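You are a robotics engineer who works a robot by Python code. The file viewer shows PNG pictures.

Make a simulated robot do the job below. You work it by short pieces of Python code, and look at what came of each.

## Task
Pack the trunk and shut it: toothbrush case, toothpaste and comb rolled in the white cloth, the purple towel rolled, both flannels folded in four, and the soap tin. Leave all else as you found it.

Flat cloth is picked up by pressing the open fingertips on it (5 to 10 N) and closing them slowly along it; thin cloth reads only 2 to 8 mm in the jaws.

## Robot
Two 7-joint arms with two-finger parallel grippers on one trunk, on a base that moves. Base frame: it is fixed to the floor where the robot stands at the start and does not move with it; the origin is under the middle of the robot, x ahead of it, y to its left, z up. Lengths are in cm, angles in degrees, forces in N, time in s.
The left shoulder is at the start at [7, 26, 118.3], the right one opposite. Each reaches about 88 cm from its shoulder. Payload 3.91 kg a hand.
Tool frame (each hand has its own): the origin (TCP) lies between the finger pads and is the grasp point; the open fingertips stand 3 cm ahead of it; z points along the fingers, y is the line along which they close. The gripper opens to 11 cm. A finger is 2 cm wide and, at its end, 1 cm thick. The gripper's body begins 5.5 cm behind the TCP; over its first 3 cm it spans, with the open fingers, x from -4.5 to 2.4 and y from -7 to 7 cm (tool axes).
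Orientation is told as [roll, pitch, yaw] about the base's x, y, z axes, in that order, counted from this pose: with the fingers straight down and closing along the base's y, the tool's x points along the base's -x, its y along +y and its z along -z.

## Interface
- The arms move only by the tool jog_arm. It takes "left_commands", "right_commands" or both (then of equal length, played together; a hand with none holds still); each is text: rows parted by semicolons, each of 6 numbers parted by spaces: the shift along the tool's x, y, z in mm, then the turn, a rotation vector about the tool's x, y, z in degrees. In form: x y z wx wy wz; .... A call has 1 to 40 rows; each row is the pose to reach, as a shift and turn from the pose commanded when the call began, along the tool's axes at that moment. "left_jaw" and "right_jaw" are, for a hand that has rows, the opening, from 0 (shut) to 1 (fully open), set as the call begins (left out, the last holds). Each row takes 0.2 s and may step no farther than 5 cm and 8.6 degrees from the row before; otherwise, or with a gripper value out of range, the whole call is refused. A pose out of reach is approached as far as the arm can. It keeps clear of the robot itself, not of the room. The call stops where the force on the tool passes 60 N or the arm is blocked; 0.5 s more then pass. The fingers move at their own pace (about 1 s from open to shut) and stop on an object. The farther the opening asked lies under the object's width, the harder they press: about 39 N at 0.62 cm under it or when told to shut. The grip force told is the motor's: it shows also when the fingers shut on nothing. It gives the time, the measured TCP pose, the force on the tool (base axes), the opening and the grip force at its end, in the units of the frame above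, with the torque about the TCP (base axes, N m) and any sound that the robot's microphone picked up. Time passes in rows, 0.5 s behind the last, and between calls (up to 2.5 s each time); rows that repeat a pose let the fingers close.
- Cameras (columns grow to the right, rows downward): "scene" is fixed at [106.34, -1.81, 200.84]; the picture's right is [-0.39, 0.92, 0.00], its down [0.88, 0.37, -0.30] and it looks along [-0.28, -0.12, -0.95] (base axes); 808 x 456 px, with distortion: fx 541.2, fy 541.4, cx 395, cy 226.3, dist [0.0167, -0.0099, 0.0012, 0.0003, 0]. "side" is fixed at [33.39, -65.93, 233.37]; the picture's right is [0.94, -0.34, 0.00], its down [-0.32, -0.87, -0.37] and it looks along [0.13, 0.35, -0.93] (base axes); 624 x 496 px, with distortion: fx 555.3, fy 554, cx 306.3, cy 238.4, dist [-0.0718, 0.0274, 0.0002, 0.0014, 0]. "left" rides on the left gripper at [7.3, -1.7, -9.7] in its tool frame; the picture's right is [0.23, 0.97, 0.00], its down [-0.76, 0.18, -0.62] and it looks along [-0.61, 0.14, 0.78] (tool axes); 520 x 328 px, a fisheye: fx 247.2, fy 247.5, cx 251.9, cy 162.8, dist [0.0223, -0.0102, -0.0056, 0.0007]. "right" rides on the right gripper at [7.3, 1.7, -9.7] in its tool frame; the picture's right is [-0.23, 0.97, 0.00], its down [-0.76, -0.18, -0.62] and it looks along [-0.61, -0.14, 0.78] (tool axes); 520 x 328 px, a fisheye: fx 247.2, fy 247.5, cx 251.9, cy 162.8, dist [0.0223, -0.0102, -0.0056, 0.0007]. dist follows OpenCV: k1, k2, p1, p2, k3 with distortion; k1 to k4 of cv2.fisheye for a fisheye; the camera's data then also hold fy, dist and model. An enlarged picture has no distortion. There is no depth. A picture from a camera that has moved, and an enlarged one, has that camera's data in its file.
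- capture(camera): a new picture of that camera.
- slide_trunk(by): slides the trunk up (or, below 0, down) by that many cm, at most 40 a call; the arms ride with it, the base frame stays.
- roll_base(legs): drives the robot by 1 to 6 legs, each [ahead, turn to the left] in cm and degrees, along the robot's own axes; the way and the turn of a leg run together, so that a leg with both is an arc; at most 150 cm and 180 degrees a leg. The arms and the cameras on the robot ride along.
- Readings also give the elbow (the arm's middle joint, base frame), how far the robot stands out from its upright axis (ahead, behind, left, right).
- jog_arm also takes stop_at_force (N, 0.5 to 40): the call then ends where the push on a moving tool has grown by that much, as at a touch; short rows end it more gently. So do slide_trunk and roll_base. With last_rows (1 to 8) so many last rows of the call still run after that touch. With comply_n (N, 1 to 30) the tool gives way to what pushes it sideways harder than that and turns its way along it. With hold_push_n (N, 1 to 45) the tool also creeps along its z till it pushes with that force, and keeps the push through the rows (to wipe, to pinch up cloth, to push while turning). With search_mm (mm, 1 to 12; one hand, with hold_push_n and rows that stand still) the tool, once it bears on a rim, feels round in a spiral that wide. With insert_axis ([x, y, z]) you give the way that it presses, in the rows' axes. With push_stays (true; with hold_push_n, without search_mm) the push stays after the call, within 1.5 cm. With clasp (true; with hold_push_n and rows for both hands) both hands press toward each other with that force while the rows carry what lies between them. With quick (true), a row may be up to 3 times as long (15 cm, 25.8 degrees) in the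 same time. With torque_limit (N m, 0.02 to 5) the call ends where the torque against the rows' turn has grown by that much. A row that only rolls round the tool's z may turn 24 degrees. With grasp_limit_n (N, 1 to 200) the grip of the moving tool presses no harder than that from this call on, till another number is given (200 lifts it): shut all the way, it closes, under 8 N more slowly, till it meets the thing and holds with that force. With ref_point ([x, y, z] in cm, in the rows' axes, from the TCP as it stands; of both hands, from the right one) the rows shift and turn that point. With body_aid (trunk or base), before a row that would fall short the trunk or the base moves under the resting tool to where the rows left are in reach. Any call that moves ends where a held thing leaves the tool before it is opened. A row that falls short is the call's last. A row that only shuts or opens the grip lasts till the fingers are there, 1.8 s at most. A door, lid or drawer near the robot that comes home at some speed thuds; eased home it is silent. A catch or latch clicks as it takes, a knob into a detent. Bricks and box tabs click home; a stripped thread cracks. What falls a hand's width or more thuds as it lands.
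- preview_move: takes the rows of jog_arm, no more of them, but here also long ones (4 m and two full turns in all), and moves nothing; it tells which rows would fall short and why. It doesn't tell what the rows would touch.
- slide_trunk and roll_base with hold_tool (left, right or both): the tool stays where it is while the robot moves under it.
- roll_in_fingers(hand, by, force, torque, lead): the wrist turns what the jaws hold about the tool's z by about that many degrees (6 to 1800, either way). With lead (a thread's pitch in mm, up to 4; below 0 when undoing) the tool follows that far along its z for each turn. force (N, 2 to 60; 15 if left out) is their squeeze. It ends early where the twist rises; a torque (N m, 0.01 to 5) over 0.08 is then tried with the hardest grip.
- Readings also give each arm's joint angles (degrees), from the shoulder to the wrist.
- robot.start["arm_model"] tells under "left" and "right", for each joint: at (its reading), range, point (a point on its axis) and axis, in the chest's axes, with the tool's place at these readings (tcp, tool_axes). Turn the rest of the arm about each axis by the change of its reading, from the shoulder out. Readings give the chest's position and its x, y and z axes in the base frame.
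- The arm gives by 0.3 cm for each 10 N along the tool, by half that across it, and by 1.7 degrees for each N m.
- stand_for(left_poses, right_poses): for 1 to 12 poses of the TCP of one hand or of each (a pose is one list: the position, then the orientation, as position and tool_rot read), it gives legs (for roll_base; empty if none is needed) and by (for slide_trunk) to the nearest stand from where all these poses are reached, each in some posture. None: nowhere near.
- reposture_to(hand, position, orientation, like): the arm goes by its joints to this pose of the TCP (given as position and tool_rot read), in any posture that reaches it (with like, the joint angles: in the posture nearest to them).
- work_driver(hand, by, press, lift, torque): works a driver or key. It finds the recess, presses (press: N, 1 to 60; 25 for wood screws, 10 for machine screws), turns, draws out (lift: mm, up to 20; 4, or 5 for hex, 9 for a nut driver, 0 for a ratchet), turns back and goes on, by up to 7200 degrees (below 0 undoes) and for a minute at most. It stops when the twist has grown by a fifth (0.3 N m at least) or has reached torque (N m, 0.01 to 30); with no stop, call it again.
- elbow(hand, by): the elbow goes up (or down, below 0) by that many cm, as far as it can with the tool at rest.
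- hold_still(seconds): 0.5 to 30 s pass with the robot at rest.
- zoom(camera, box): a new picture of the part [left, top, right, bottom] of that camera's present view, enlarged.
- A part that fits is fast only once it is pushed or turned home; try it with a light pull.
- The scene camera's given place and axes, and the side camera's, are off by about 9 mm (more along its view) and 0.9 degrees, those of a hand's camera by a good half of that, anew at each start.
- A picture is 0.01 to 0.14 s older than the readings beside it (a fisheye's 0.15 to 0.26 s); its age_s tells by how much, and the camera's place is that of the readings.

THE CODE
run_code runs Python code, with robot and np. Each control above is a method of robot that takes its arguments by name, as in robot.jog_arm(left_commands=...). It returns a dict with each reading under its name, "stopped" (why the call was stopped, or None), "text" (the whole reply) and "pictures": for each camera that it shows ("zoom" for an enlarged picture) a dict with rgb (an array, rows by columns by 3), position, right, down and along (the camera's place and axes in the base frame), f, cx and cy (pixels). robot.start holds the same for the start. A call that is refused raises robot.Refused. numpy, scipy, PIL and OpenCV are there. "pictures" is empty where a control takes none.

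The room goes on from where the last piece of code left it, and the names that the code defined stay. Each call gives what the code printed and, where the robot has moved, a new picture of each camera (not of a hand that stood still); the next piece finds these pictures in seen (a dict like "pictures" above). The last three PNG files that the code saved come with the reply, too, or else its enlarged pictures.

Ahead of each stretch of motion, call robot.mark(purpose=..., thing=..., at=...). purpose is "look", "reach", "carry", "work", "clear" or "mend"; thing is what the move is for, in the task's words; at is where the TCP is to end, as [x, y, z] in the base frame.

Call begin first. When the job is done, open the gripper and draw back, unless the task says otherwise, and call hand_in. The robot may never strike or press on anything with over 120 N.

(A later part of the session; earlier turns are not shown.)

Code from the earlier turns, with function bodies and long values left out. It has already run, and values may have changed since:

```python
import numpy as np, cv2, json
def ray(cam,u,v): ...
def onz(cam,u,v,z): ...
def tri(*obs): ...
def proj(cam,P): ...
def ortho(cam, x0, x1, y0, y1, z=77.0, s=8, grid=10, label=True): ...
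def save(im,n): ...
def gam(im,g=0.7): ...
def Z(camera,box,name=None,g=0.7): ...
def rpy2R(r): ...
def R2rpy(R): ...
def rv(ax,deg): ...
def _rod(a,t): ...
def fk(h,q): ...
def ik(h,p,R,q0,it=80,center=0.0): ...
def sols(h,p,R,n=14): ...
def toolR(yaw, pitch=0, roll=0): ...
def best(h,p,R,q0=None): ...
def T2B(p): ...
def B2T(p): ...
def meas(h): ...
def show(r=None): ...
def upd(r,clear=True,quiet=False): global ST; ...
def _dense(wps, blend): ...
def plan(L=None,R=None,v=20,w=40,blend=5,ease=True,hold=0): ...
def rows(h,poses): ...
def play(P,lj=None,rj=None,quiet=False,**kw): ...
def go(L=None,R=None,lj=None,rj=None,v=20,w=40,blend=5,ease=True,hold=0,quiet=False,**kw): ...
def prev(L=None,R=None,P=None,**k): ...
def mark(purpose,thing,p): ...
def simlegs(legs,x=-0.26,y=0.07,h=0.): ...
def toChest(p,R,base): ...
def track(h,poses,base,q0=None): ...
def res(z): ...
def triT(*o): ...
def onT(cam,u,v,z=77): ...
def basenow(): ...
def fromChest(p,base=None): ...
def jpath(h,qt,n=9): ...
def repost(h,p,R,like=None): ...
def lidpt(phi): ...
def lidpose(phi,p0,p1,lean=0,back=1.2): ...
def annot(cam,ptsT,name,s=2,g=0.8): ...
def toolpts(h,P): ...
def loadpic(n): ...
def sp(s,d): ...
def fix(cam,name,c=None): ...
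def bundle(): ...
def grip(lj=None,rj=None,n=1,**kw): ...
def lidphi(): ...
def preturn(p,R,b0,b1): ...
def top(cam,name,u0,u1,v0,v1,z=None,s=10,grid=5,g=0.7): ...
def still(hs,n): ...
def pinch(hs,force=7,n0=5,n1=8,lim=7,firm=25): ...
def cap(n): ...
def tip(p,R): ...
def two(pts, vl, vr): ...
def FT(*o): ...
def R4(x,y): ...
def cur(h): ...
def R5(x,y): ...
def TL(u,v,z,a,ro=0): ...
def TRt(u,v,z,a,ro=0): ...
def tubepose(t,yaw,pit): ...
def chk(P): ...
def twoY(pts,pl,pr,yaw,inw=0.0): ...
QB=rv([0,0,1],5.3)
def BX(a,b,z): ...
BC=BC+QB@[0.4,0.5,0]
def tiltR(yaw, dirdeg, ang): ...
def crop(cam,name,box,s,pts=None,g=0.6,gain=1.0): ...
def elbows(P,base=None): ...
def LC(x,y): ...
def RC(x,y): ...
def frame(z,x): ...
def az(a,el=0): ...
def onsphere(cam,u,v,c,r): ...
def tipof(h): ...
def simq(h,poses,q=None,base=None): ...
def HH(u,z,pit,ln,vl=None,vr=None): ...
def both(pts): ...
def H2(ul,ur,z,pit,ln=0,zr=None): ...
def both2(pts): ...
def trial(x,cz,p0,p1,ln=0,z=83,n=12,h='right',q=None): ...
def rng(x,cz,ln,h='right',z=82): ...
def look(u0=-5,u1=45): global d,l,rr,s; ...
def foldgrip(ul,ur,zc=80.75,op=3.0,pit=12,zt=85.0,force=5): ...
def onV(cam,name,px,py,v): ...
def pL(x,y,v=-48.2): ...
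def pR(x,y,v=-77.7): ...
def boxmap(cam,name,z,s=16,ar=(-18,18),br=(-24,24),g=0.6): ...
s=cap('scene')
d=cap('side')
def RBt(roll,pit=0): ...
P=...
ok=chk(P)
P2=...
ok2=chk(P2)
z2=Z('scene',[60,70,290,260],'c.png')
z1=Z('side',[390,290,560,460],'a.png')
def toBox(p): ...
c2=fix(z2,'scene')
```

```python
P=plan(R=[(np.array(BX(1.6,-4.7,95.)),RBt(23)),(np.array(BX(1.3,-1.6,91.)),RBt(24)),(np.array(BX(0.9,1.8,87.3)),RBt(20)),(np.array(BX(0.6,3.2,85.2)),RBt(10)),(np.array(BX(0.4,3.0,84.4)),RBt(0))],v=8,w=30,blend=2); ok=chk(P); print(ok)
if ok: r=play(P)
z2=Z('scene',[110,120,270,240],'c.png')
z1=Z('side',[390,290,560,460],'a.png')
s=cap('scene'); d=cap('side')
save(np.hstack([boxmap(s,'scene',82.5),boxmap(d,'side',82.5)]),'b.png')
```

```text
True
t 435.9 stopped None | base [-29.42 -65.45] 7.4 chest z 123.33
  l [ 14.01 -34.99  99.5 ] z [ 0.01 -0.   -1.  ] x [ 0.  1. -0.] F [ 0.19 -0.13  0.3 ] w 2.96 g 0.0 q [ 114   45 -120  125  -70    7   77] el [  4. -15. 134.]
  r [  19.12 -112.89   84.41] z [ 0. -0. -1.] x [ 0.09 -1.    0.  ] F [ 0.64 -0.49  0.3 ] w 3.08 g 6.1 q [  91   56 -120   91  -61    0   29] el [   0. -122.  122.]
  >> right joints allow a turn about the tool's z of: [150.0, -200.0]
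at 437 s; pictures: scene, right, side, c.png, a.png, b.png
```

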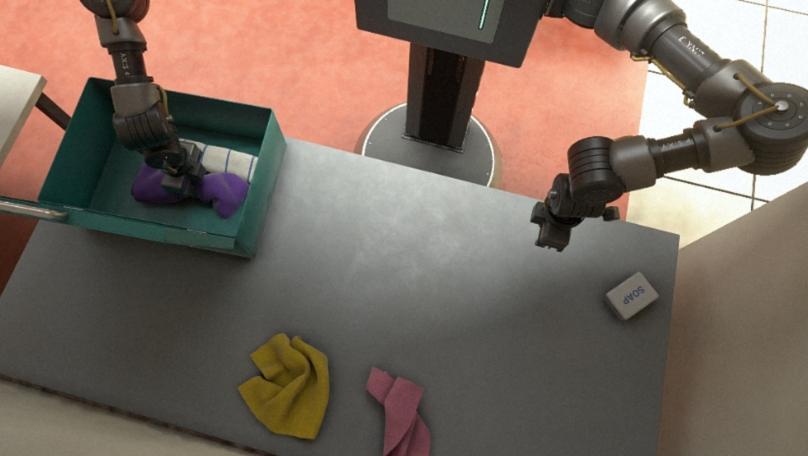

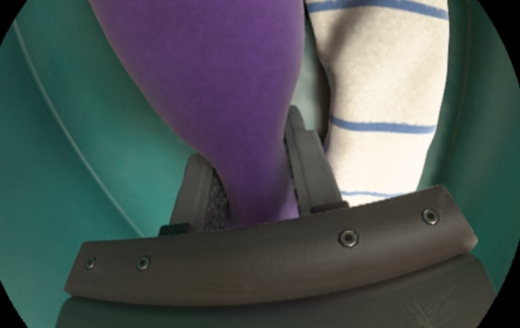

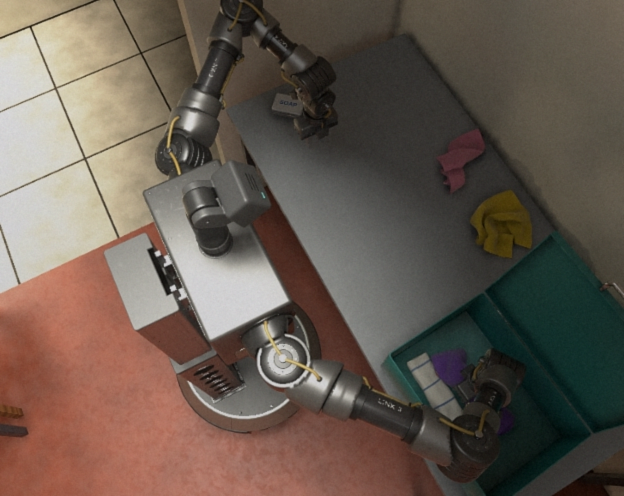

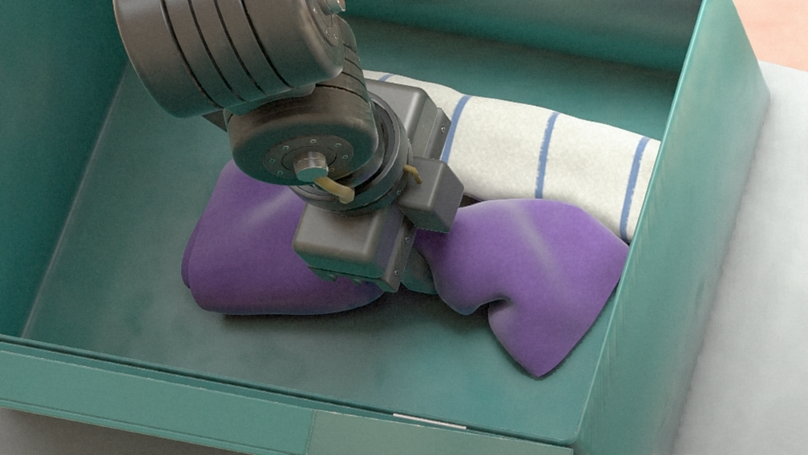

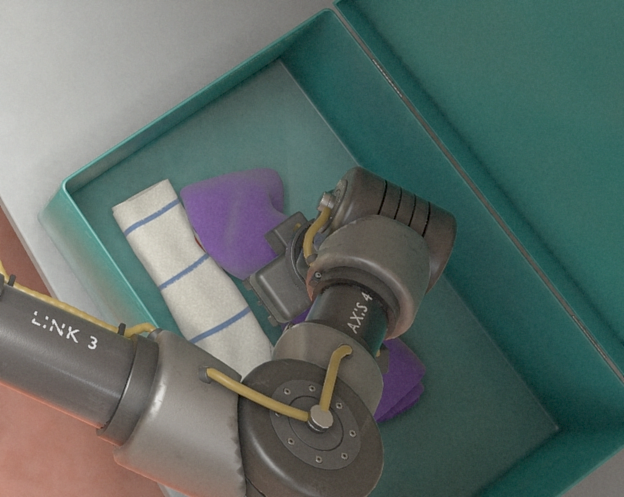

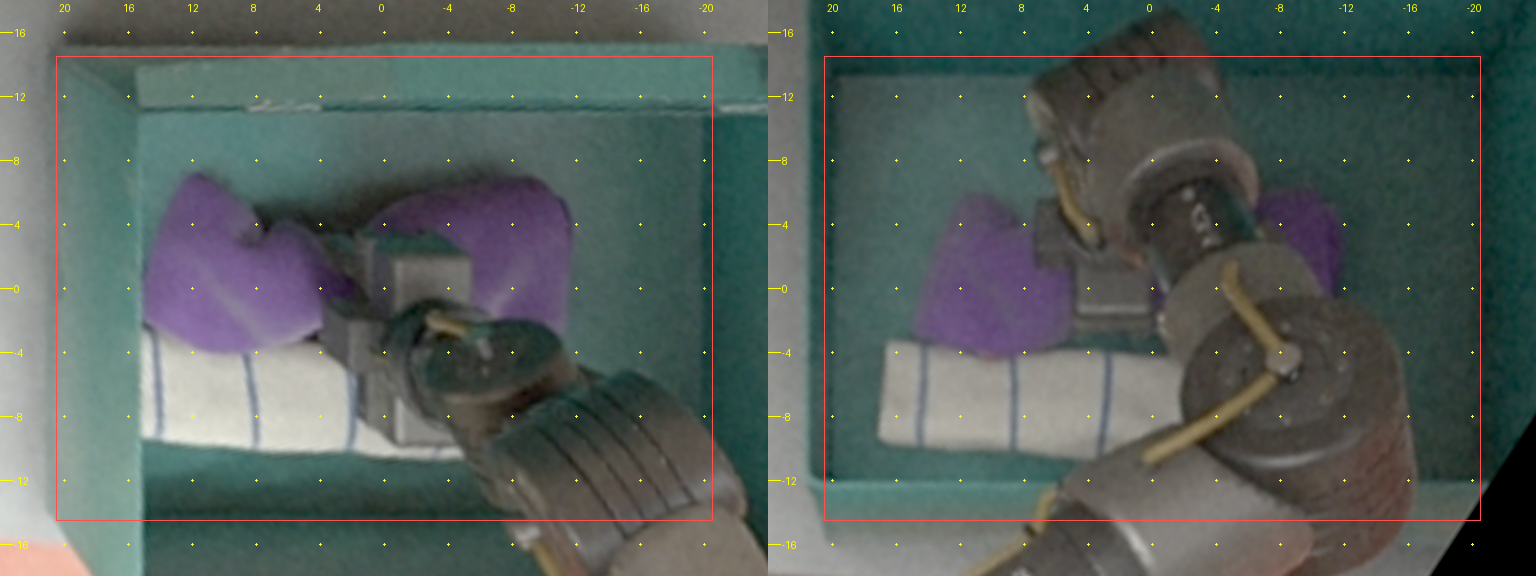

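```python
P=plan(R=[(np.array(BX(0.7,-1.6,84.4)),RBt(0))],v=5,w=30,blend=2); ok=chk(P); print(ok)
if ok: r=play(P)
z2=Z('scene',[110,120,270,240],'c.png')
s=cap('scene'); d=cap('side')
save(np.hstack([boxmap(s,'scene',82.5),boxmap(d,'side',82.5)]),'b.png')
```

```text
True
t 440.9 stopped None | base [-29.42 -65.45] 7.4 chest z 123.33
  l [ 14.   -34.98  99.5 ] z [ 0.01 -0.   -1.  ] x [ 0.  1. -0.] F [ 0.37 -0.25  0.4 ] w 2.96 g 0.1 q [ 114   45 -120  125  -70    7   77] el [  4. -15. 134.]
  r [  20.05 -117.46   84.4 ] z [-0.    0.01 -1.  ] x [ 0.09 -1.   -0.01] F [-0.22  0.63  0.  ] w 3.08 g 6.4 q [  91   58 -120   82  -61    5   20] el [  -0. -122.  122.]
  >> right joints allow a turn about the tool's z of: [160.0, -200.0]
at 441 s; pictures: scene, right, side, c.png, b.png
```

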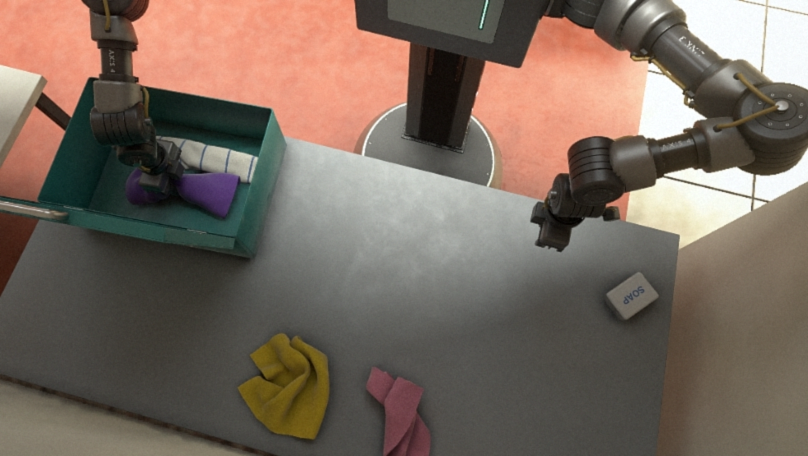

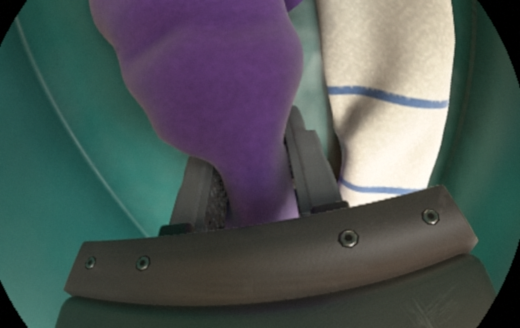

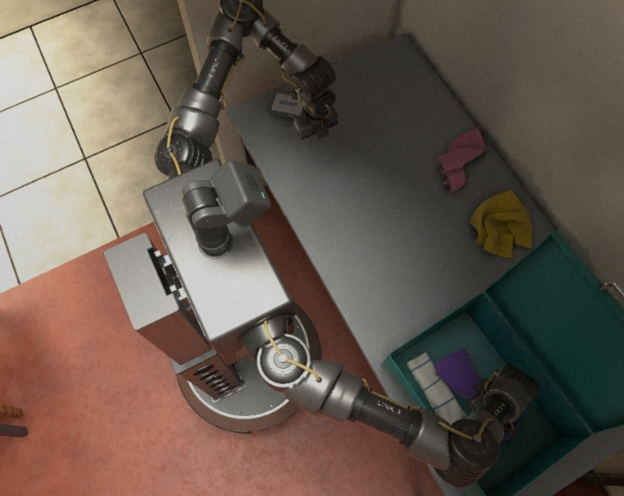

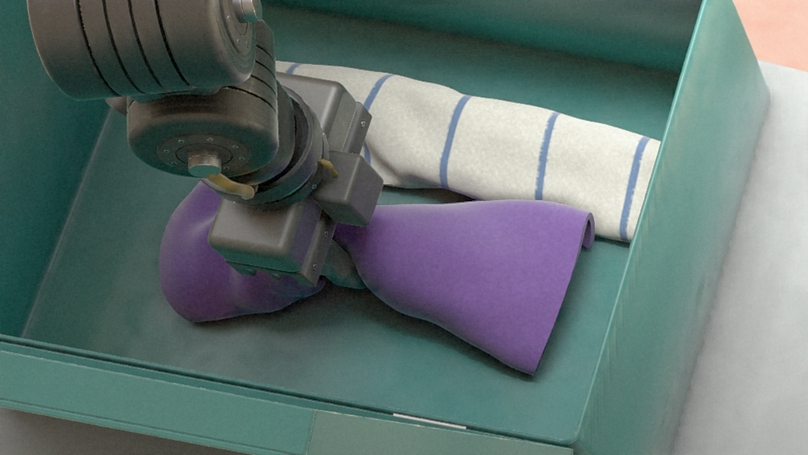

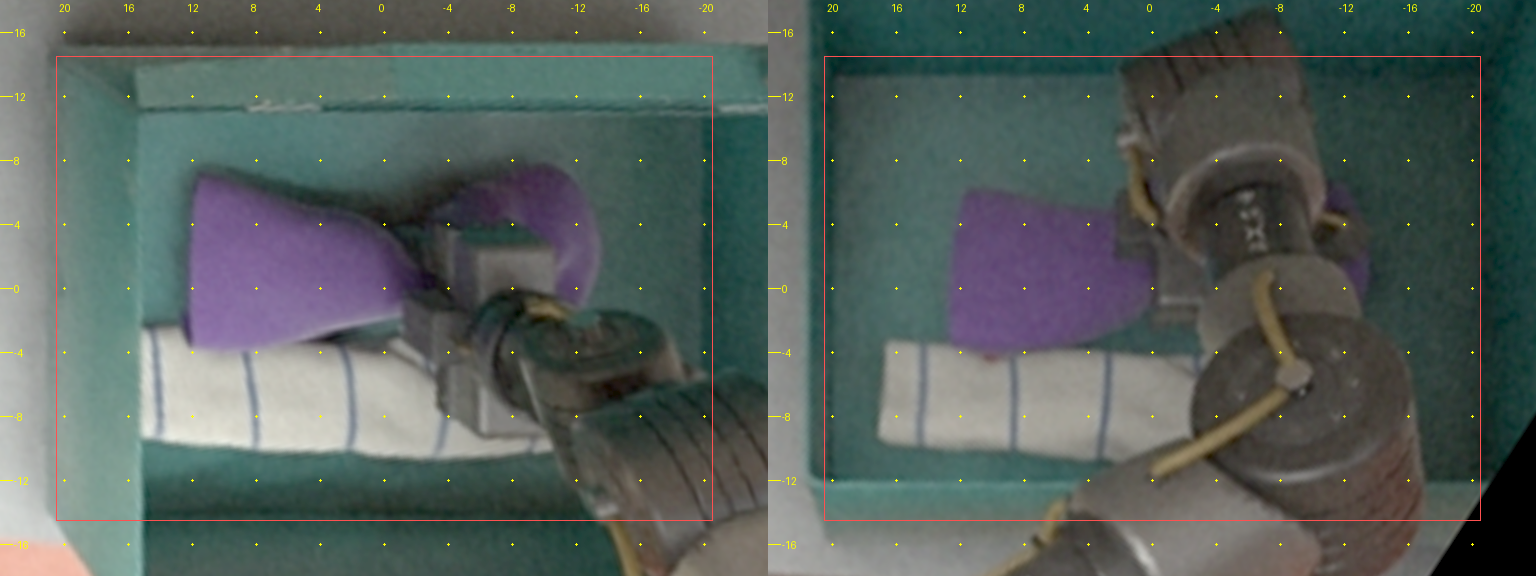

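```python
mark('carry','purple towel',tuple(BX(-4.2,3.2,84.3)))
P=plan(R=[(np.array(BX(0.2,2.6,84.3)),RBt(0)),(np.array(BX(-1.5,3.2,84.2)),RBt(0)),(np.array(BX(-4.0,3.0,84.2)),RBt(0))],v=4,w=30,blend=1.5); ok=chk(P); print(ok)
if ok: r=play(P,stop_at_force=6)
z2=Z('scene',[110,110,270,230],'c.png')
s=cap('scene'); d=cap('side')
save(np.hstack([boxmap(s,'scene',82.5),boxmap(d,'side',82.5)]),'b.png')
```

```text
True
t 445.4 stopped None | base [-29.42 -65.45] 7.4 chest z 122.77
  l [ 14.03 -34.96  99.48] z [ 0. -0. -1.] x [-0.  1. -0.] F [ 0.38 -0.15 -0.2 ] w 2.96 g 0.2 q [ 115   45 -120  125  -70    7   77] el [  4. -15. 133.]
  r [  14.98 -113.35   84.25] z [ 0. -0. -1.] x [ 0.09 -1.    0.  ] F [ 3.47 -0.46  2.4 ] w 3.06 g 5.1 q [  93   62 -122  100  -61   -3   31] el [  -3. -124.  122.]
  >> right joints allow a turn about the tool's z of: [140.0, -200.0]
at 446 s; pictures: scene, right, side, c.png, b.png
```

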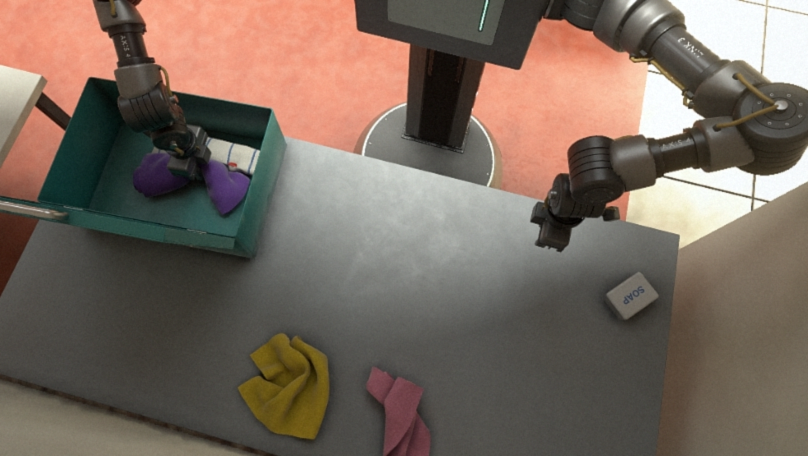

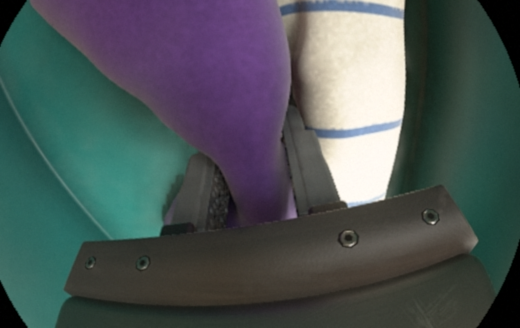

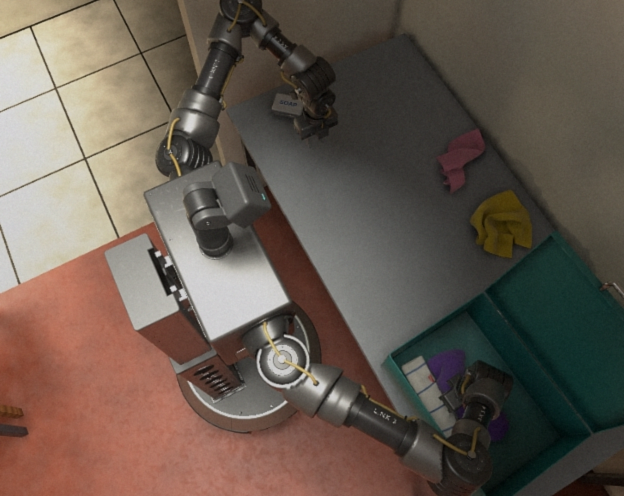

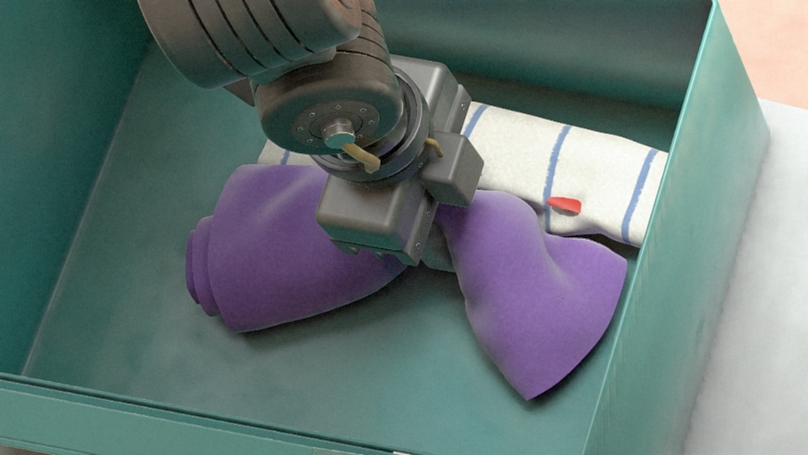

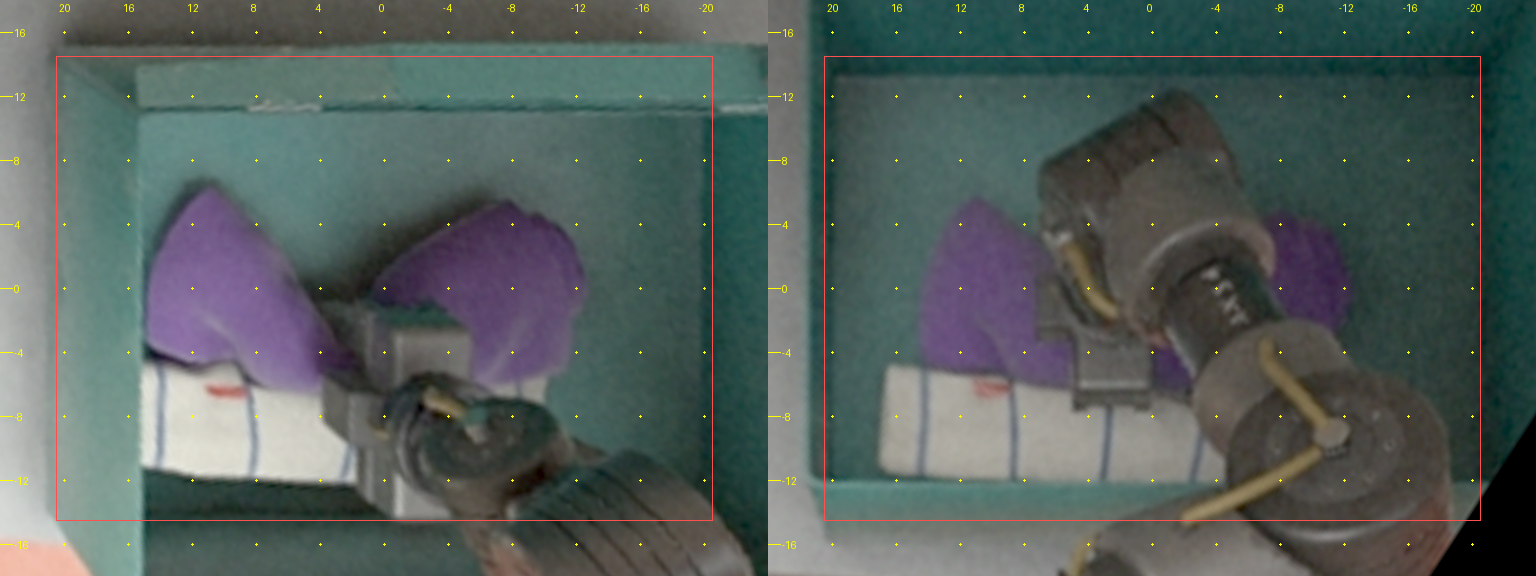

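```python
mark('clear','purple towel',tuple(BX(0.5,8,93)))
P=plan(R=[(np.array(BX(-1.6,3.0,84.3)),RBt(0))],v=3,w=30,hold=2)
r=play(P,None,7.6,grasp_limit_n=15,quiet=True)
P=plan(R=[(np.array(BX(-1.3,3.0,90.5)),RBt(0)),(np.array(BX(0.3,7.0,93.5)),RBt(4))],v=10,w=30,blend=2); ok=chk(P)
if ok: r=play(P,None,8.6)
z2=Z('scene',[110,110,270,230],'c.png')
s=cap('scene'); d=cap('side')
save(np.hstack([boxmap(s,'scene',82.5),boxmap(d,'side',82.5)]),'b.png')
```

```text
t 449.6 stopped None | base [-29.42 -65.45] 7.4 chest z 122.77
  l [ 14.02 -34.99  99.5 ] z [ 0.01 -0.   -1.  ] x [ 0.  1. -0.] F [ 0.4  -0.05  0.1 ] w 2.96 g 0.1 q [ 115   45 -120  125  -70    7   77] el [  4. -15. 133.]
  r [  18.79 -109.01   93.49] z [-0.    0.07 -1.  ] x [ 0.1  -0.99 -0.07] F [ 0.44 -0.46 -0.7 ] w 8.61 g 0.0 q [ 103   58 -117  101  -71    7   36] el [  -1. -122.  126.]
  >> right joints allow a turn about the tool's z of: [130.0, -210.0]
at 450 s; pictures: scene, right, side, c.png, b.png
```

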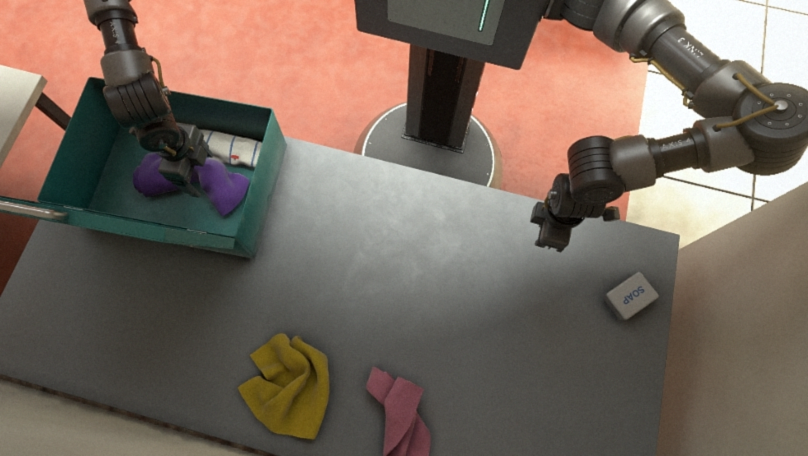

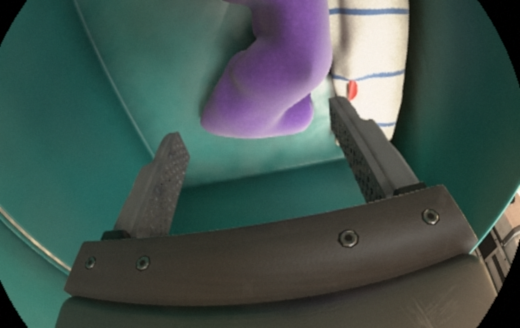

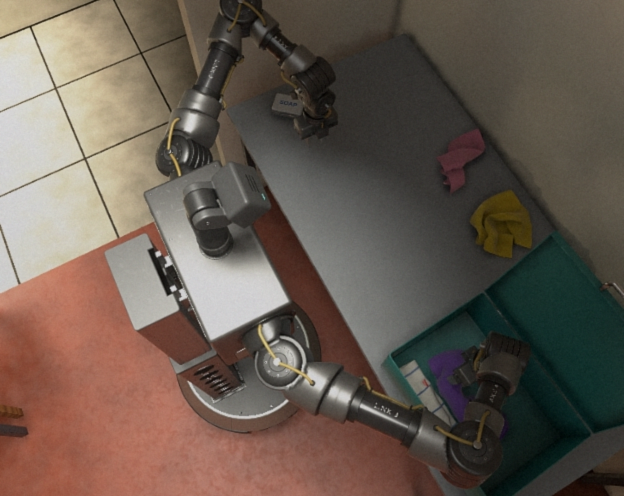

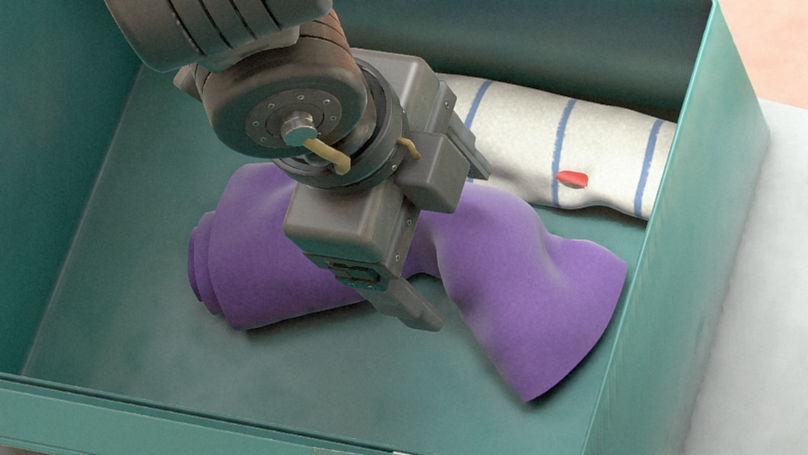

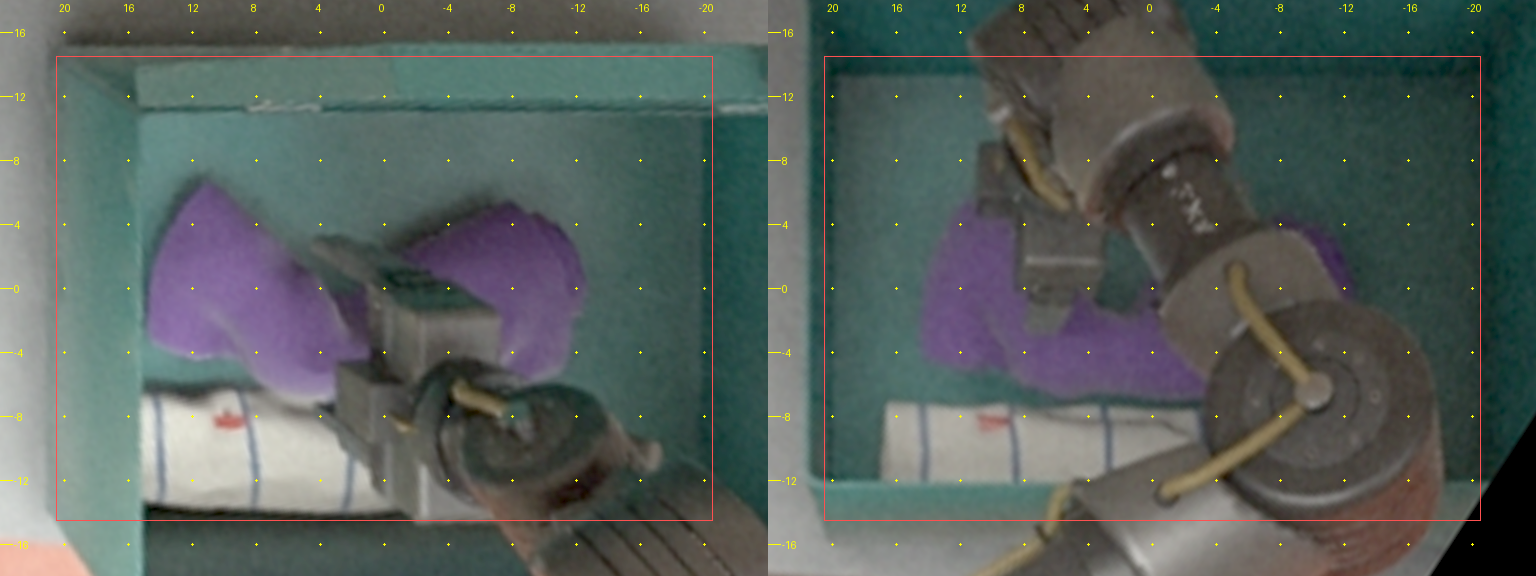

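```python
def RBy(yaw,roll=0,pit=0): return QB@rv([0,0,1],yaw)@toolR(90,pit,roll)
R1=RBy(-13,16); print(QB.T@R1)
mark('mend','purple towel',tuple(BX(0.3,9.8,84)))
P=plan(R=[tip(BX(0.6,10.4,87.5),R1),tip(BX(0.6,10.6,81.3),R1)],v=9,w=35,blend=1.5); ok=chk(P); print(ok)
if ok: r=play(P,None,11)
z2=Z('scene',[110,110,270,230],'c.png')
rr=cap('right'); save(np.array(crop(rr,'right',(60,0,460,230),3)),'b.png')
```

```text
[[-0.22 -0.97  0.06]
 [-0.94  0.22  0.27]
 [-0.28  0.   -0.96]]
True
t 451.6 stopped None | base [-29.42 -65.45] 7.4 chest z 122.39
  l [ 14.   -34.98  99.53] z [ 0.01 -0.   -1.  ] x [ 0.  1. -0.] F [ 0.07 -0.21 -0.1 ] w 2.96 g 0.0 q [ 116   45 -120  125  -70    8   77] el [  4. -15. 133.]
  r [  18.66 -106.1    84.18] z [ 0.04  0.27 -0.96] x [-0.13 -0.95 -0.28] F [ 0.16 -0.32 -0.5 ] w 11.0 g 0.1 q [  89   59 -116   96  -52    8   44] el [  -1. -123.  121.]
  >> right joints allow a turn about the tool's z of: [130.0, -220.0]
at 452 s; pictures: scene, right, side, c.png, b.png
```

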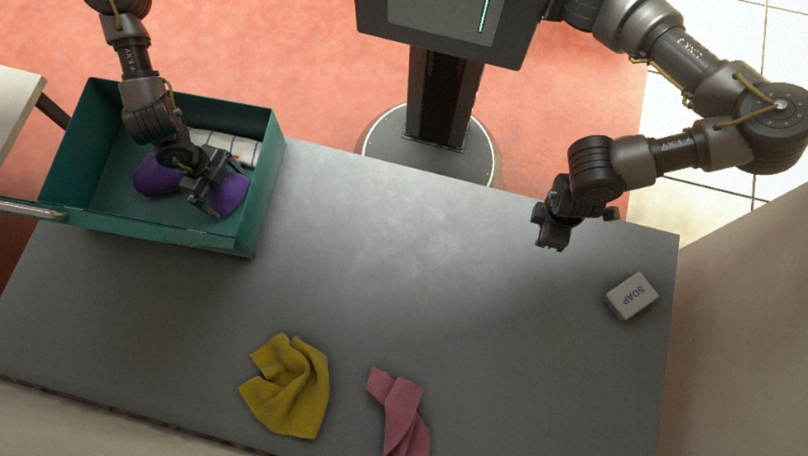

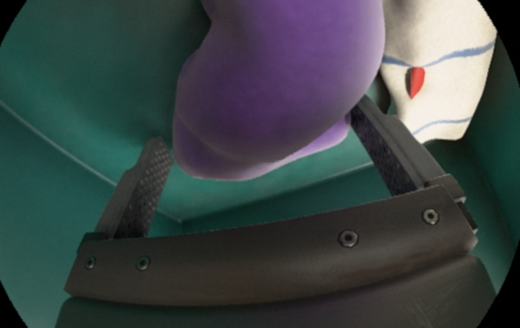

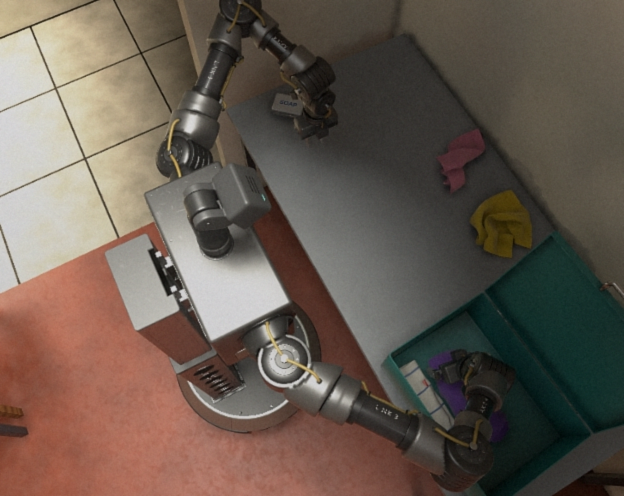

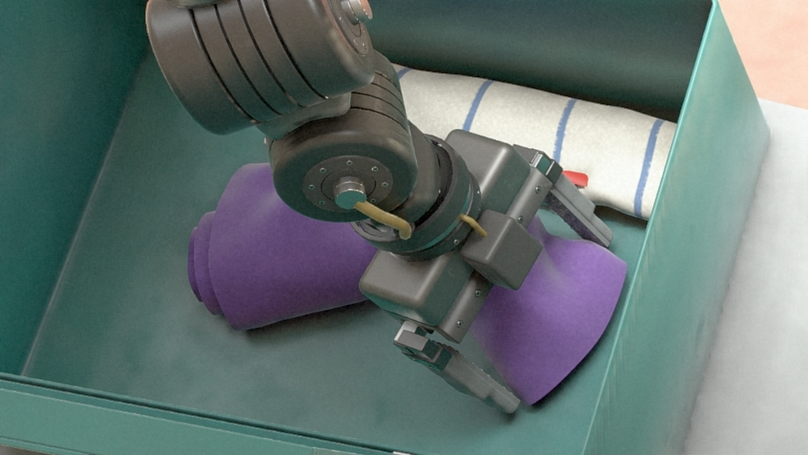

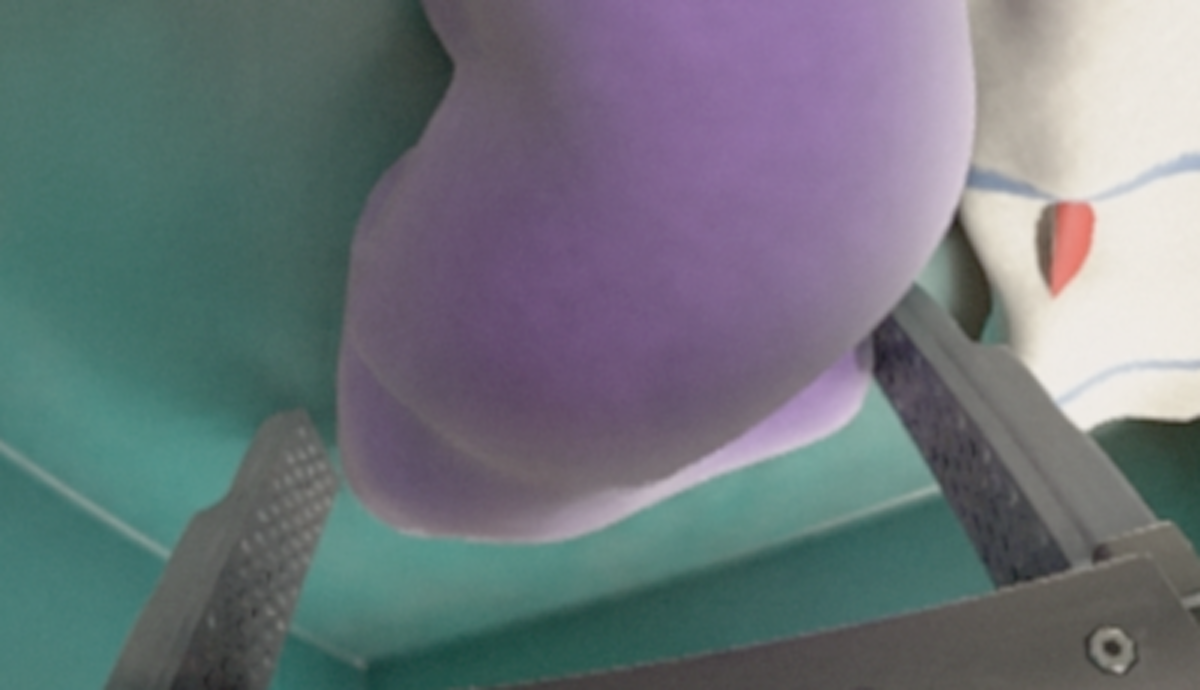

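```python
r=grip(None,4.0,3,grasp_limit_n=12)
R2=RBy(0,24)
P=plan(R=[tip(BX(-0.6,13.0,82.3),RBy(-7,21)),tip(BX(-2.6,16.2,81.8),R2)],v=5,w=25,blend=1.5); ok=chk(P); print(ok)
if ok: r=play(P,stop_at_force=5)
z2=Z('scene',[110,110,270,230],'c.png')
s=cap('scene'); d=cap('side')
save(np.hstack([boxmap(s,'scene',82.5),boxmap(d,'side',82.5)]),'b.png')
```

```text
t 457.2 stopped None | base [-29.42 -65.45] 7.4 chest z 122.4
  l [ 14.   -34.99  99.5 ] z [ 0.01 -0.   -1.  ] x [ 0.  1. -0.] F [ 0.32  0.16 -0.2 ] w 2.96 g 0.1 q [ 116   45 -120  125  -70    8   77] el [  4. -15. 133.]
  r [  18.66 -106.16   84.2 ] z [ 0.04  0.28 -0.96] x [-0.13 -0.95 -0.28] F [ 0.13 -0.52  0.3 ] w 3.9 g 2.0 q [  89   60 -116   96  -52    8   44] el [  -1. -123.  121.]
  >> right joints allow a turn about the tool's z of: [130.0, -220.0]
True
t 460.2 stopped None | base [-29.42 -65.45] 7.4 chest z 122.4
  l [ 14.02 -35.    99.5 ] z [ 0.01 -0.   -1.  ] x [ 0.  1. -0.] F [ 0.3  -0.04 -0.4 ] w 2.96 g 0.1 q [ 116   45 -120  125  -70    8   77] el [  4. -15. 133.]
  r [  15.2  -101.27   84.47] z [-0.04  0.4  -0.92] x [ 0.08 -0.91 -0.4 ] F [ 0.58 -1.69  0.2 ] w 3.86 g 0.5 q [  87   60 -115  103  -50   12   36] el [  -2. -123.  120.]
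  >> right joints allow a turn about the tool's z of: [140.0, -210.0]
at 460 s; pictures: scene, right, side, c.png, b.png
```

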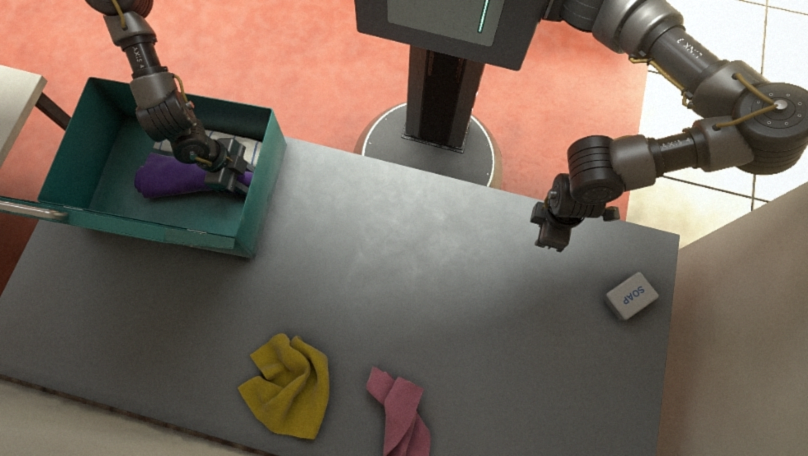

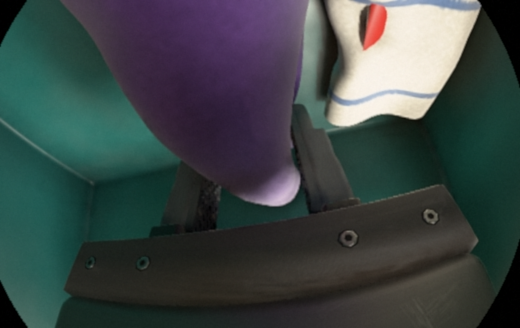

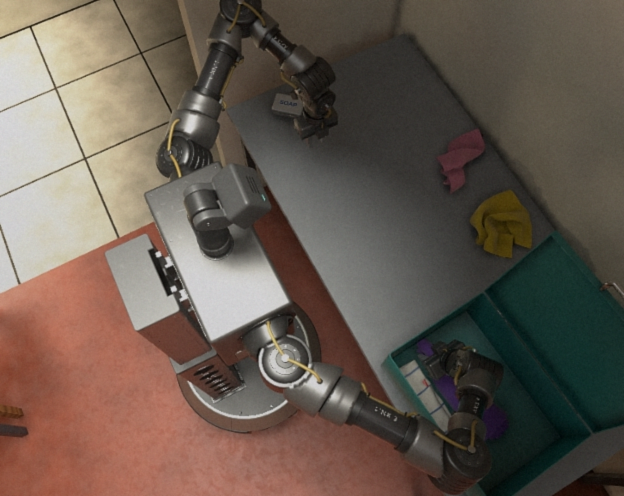

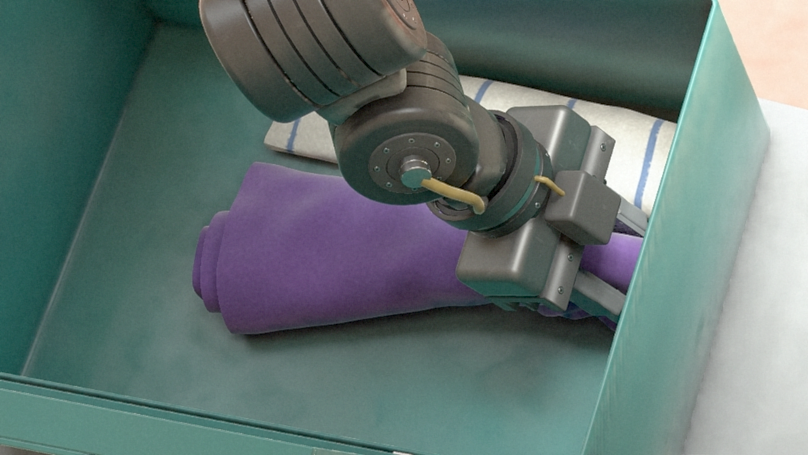

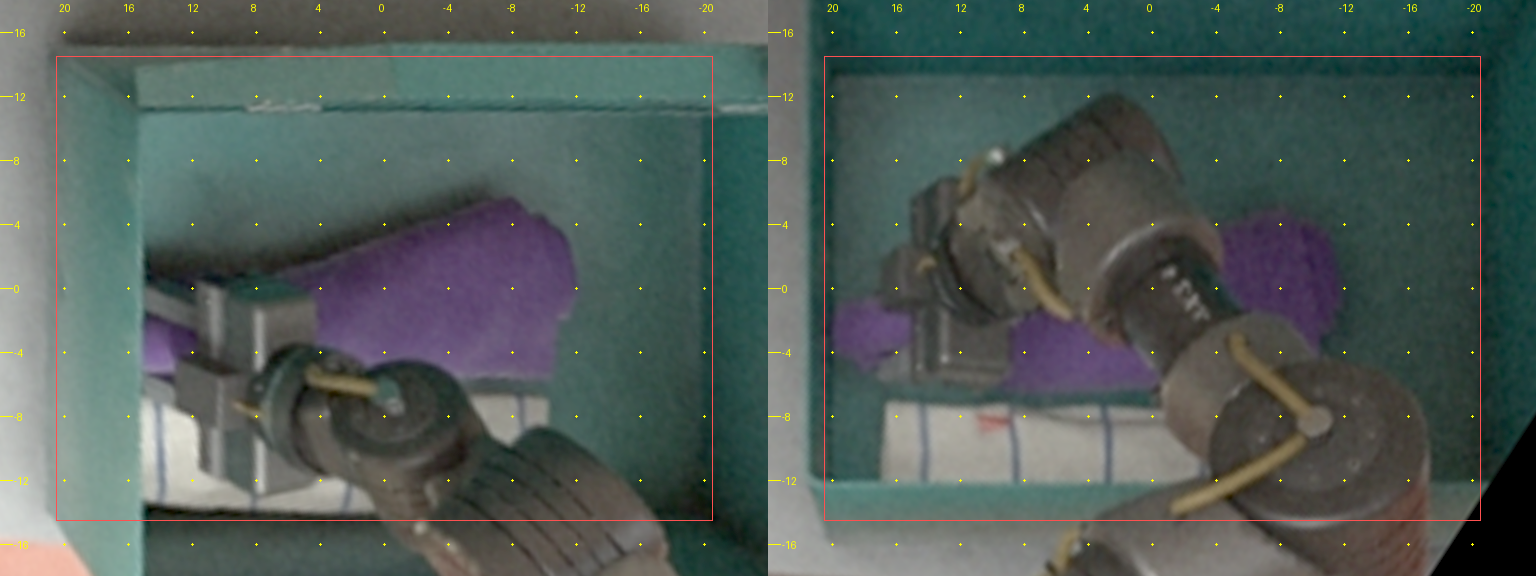

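```python
mark('clear','purple towel',tuple(BX(-1,0,93)))
r=go(R=[tip(BX(-2.2,16.2,81.7),R2)],rj=7.4,v=2,hold=1,quiet=True)
P=plan(R=[tip(BX(-2.0,14.0,87.5),RBy(0,20)),tip(BX(-1.0,4,90.0),RBy(0,5)),tip(BX(-0.3,-7.5,89.5),RBy(5,-8))],v=14,w=40,blend=2.5); ok=chk(P); print(ok)
if ok: r=play(P,None,9)
z2=Z('scene',[110,110,270,230],'c.png')
s=cap('scene'); d=cap('side')
save(np.hstack([boxmap(s,'scene',82.5),boxmap(d,'side',82.5)]),'b.png')
rr=cap('right'); save(np.array(crop(rr,'right',(60,0,460,230),3)),'a.png')
```

```text
True
t 463.8 stopped None | base [-29.42 -65.45] 7.4 chest z 122.72
  l [ 14.01 -34.99  99.5 ] z [ 0.01 -0.   -1.  ] x [ 0.  1. -0.] F [ 0.62  0.12 -0.3 ] w 2.96 g 0.1 q [ 115   45 -120  125  -70    8   77] el [  4. -15. 133.]
  r [  19.47 -123.05   92.49] z [ 0.02 -0.13 -0.99] x [ 0.18 -0.98  0.14] F [ 0.31 -0.75 -0.2 ] w 8.95 g 0.0 q [ 105   62 -123   85  -72    1   12] el [  -3. -124.  126.]
  >> right joints allow a turn about the tool's z of: [160.0, -190.0]
at 464 s; pictures: scene, right, side, c.png, b.png, a.png
```

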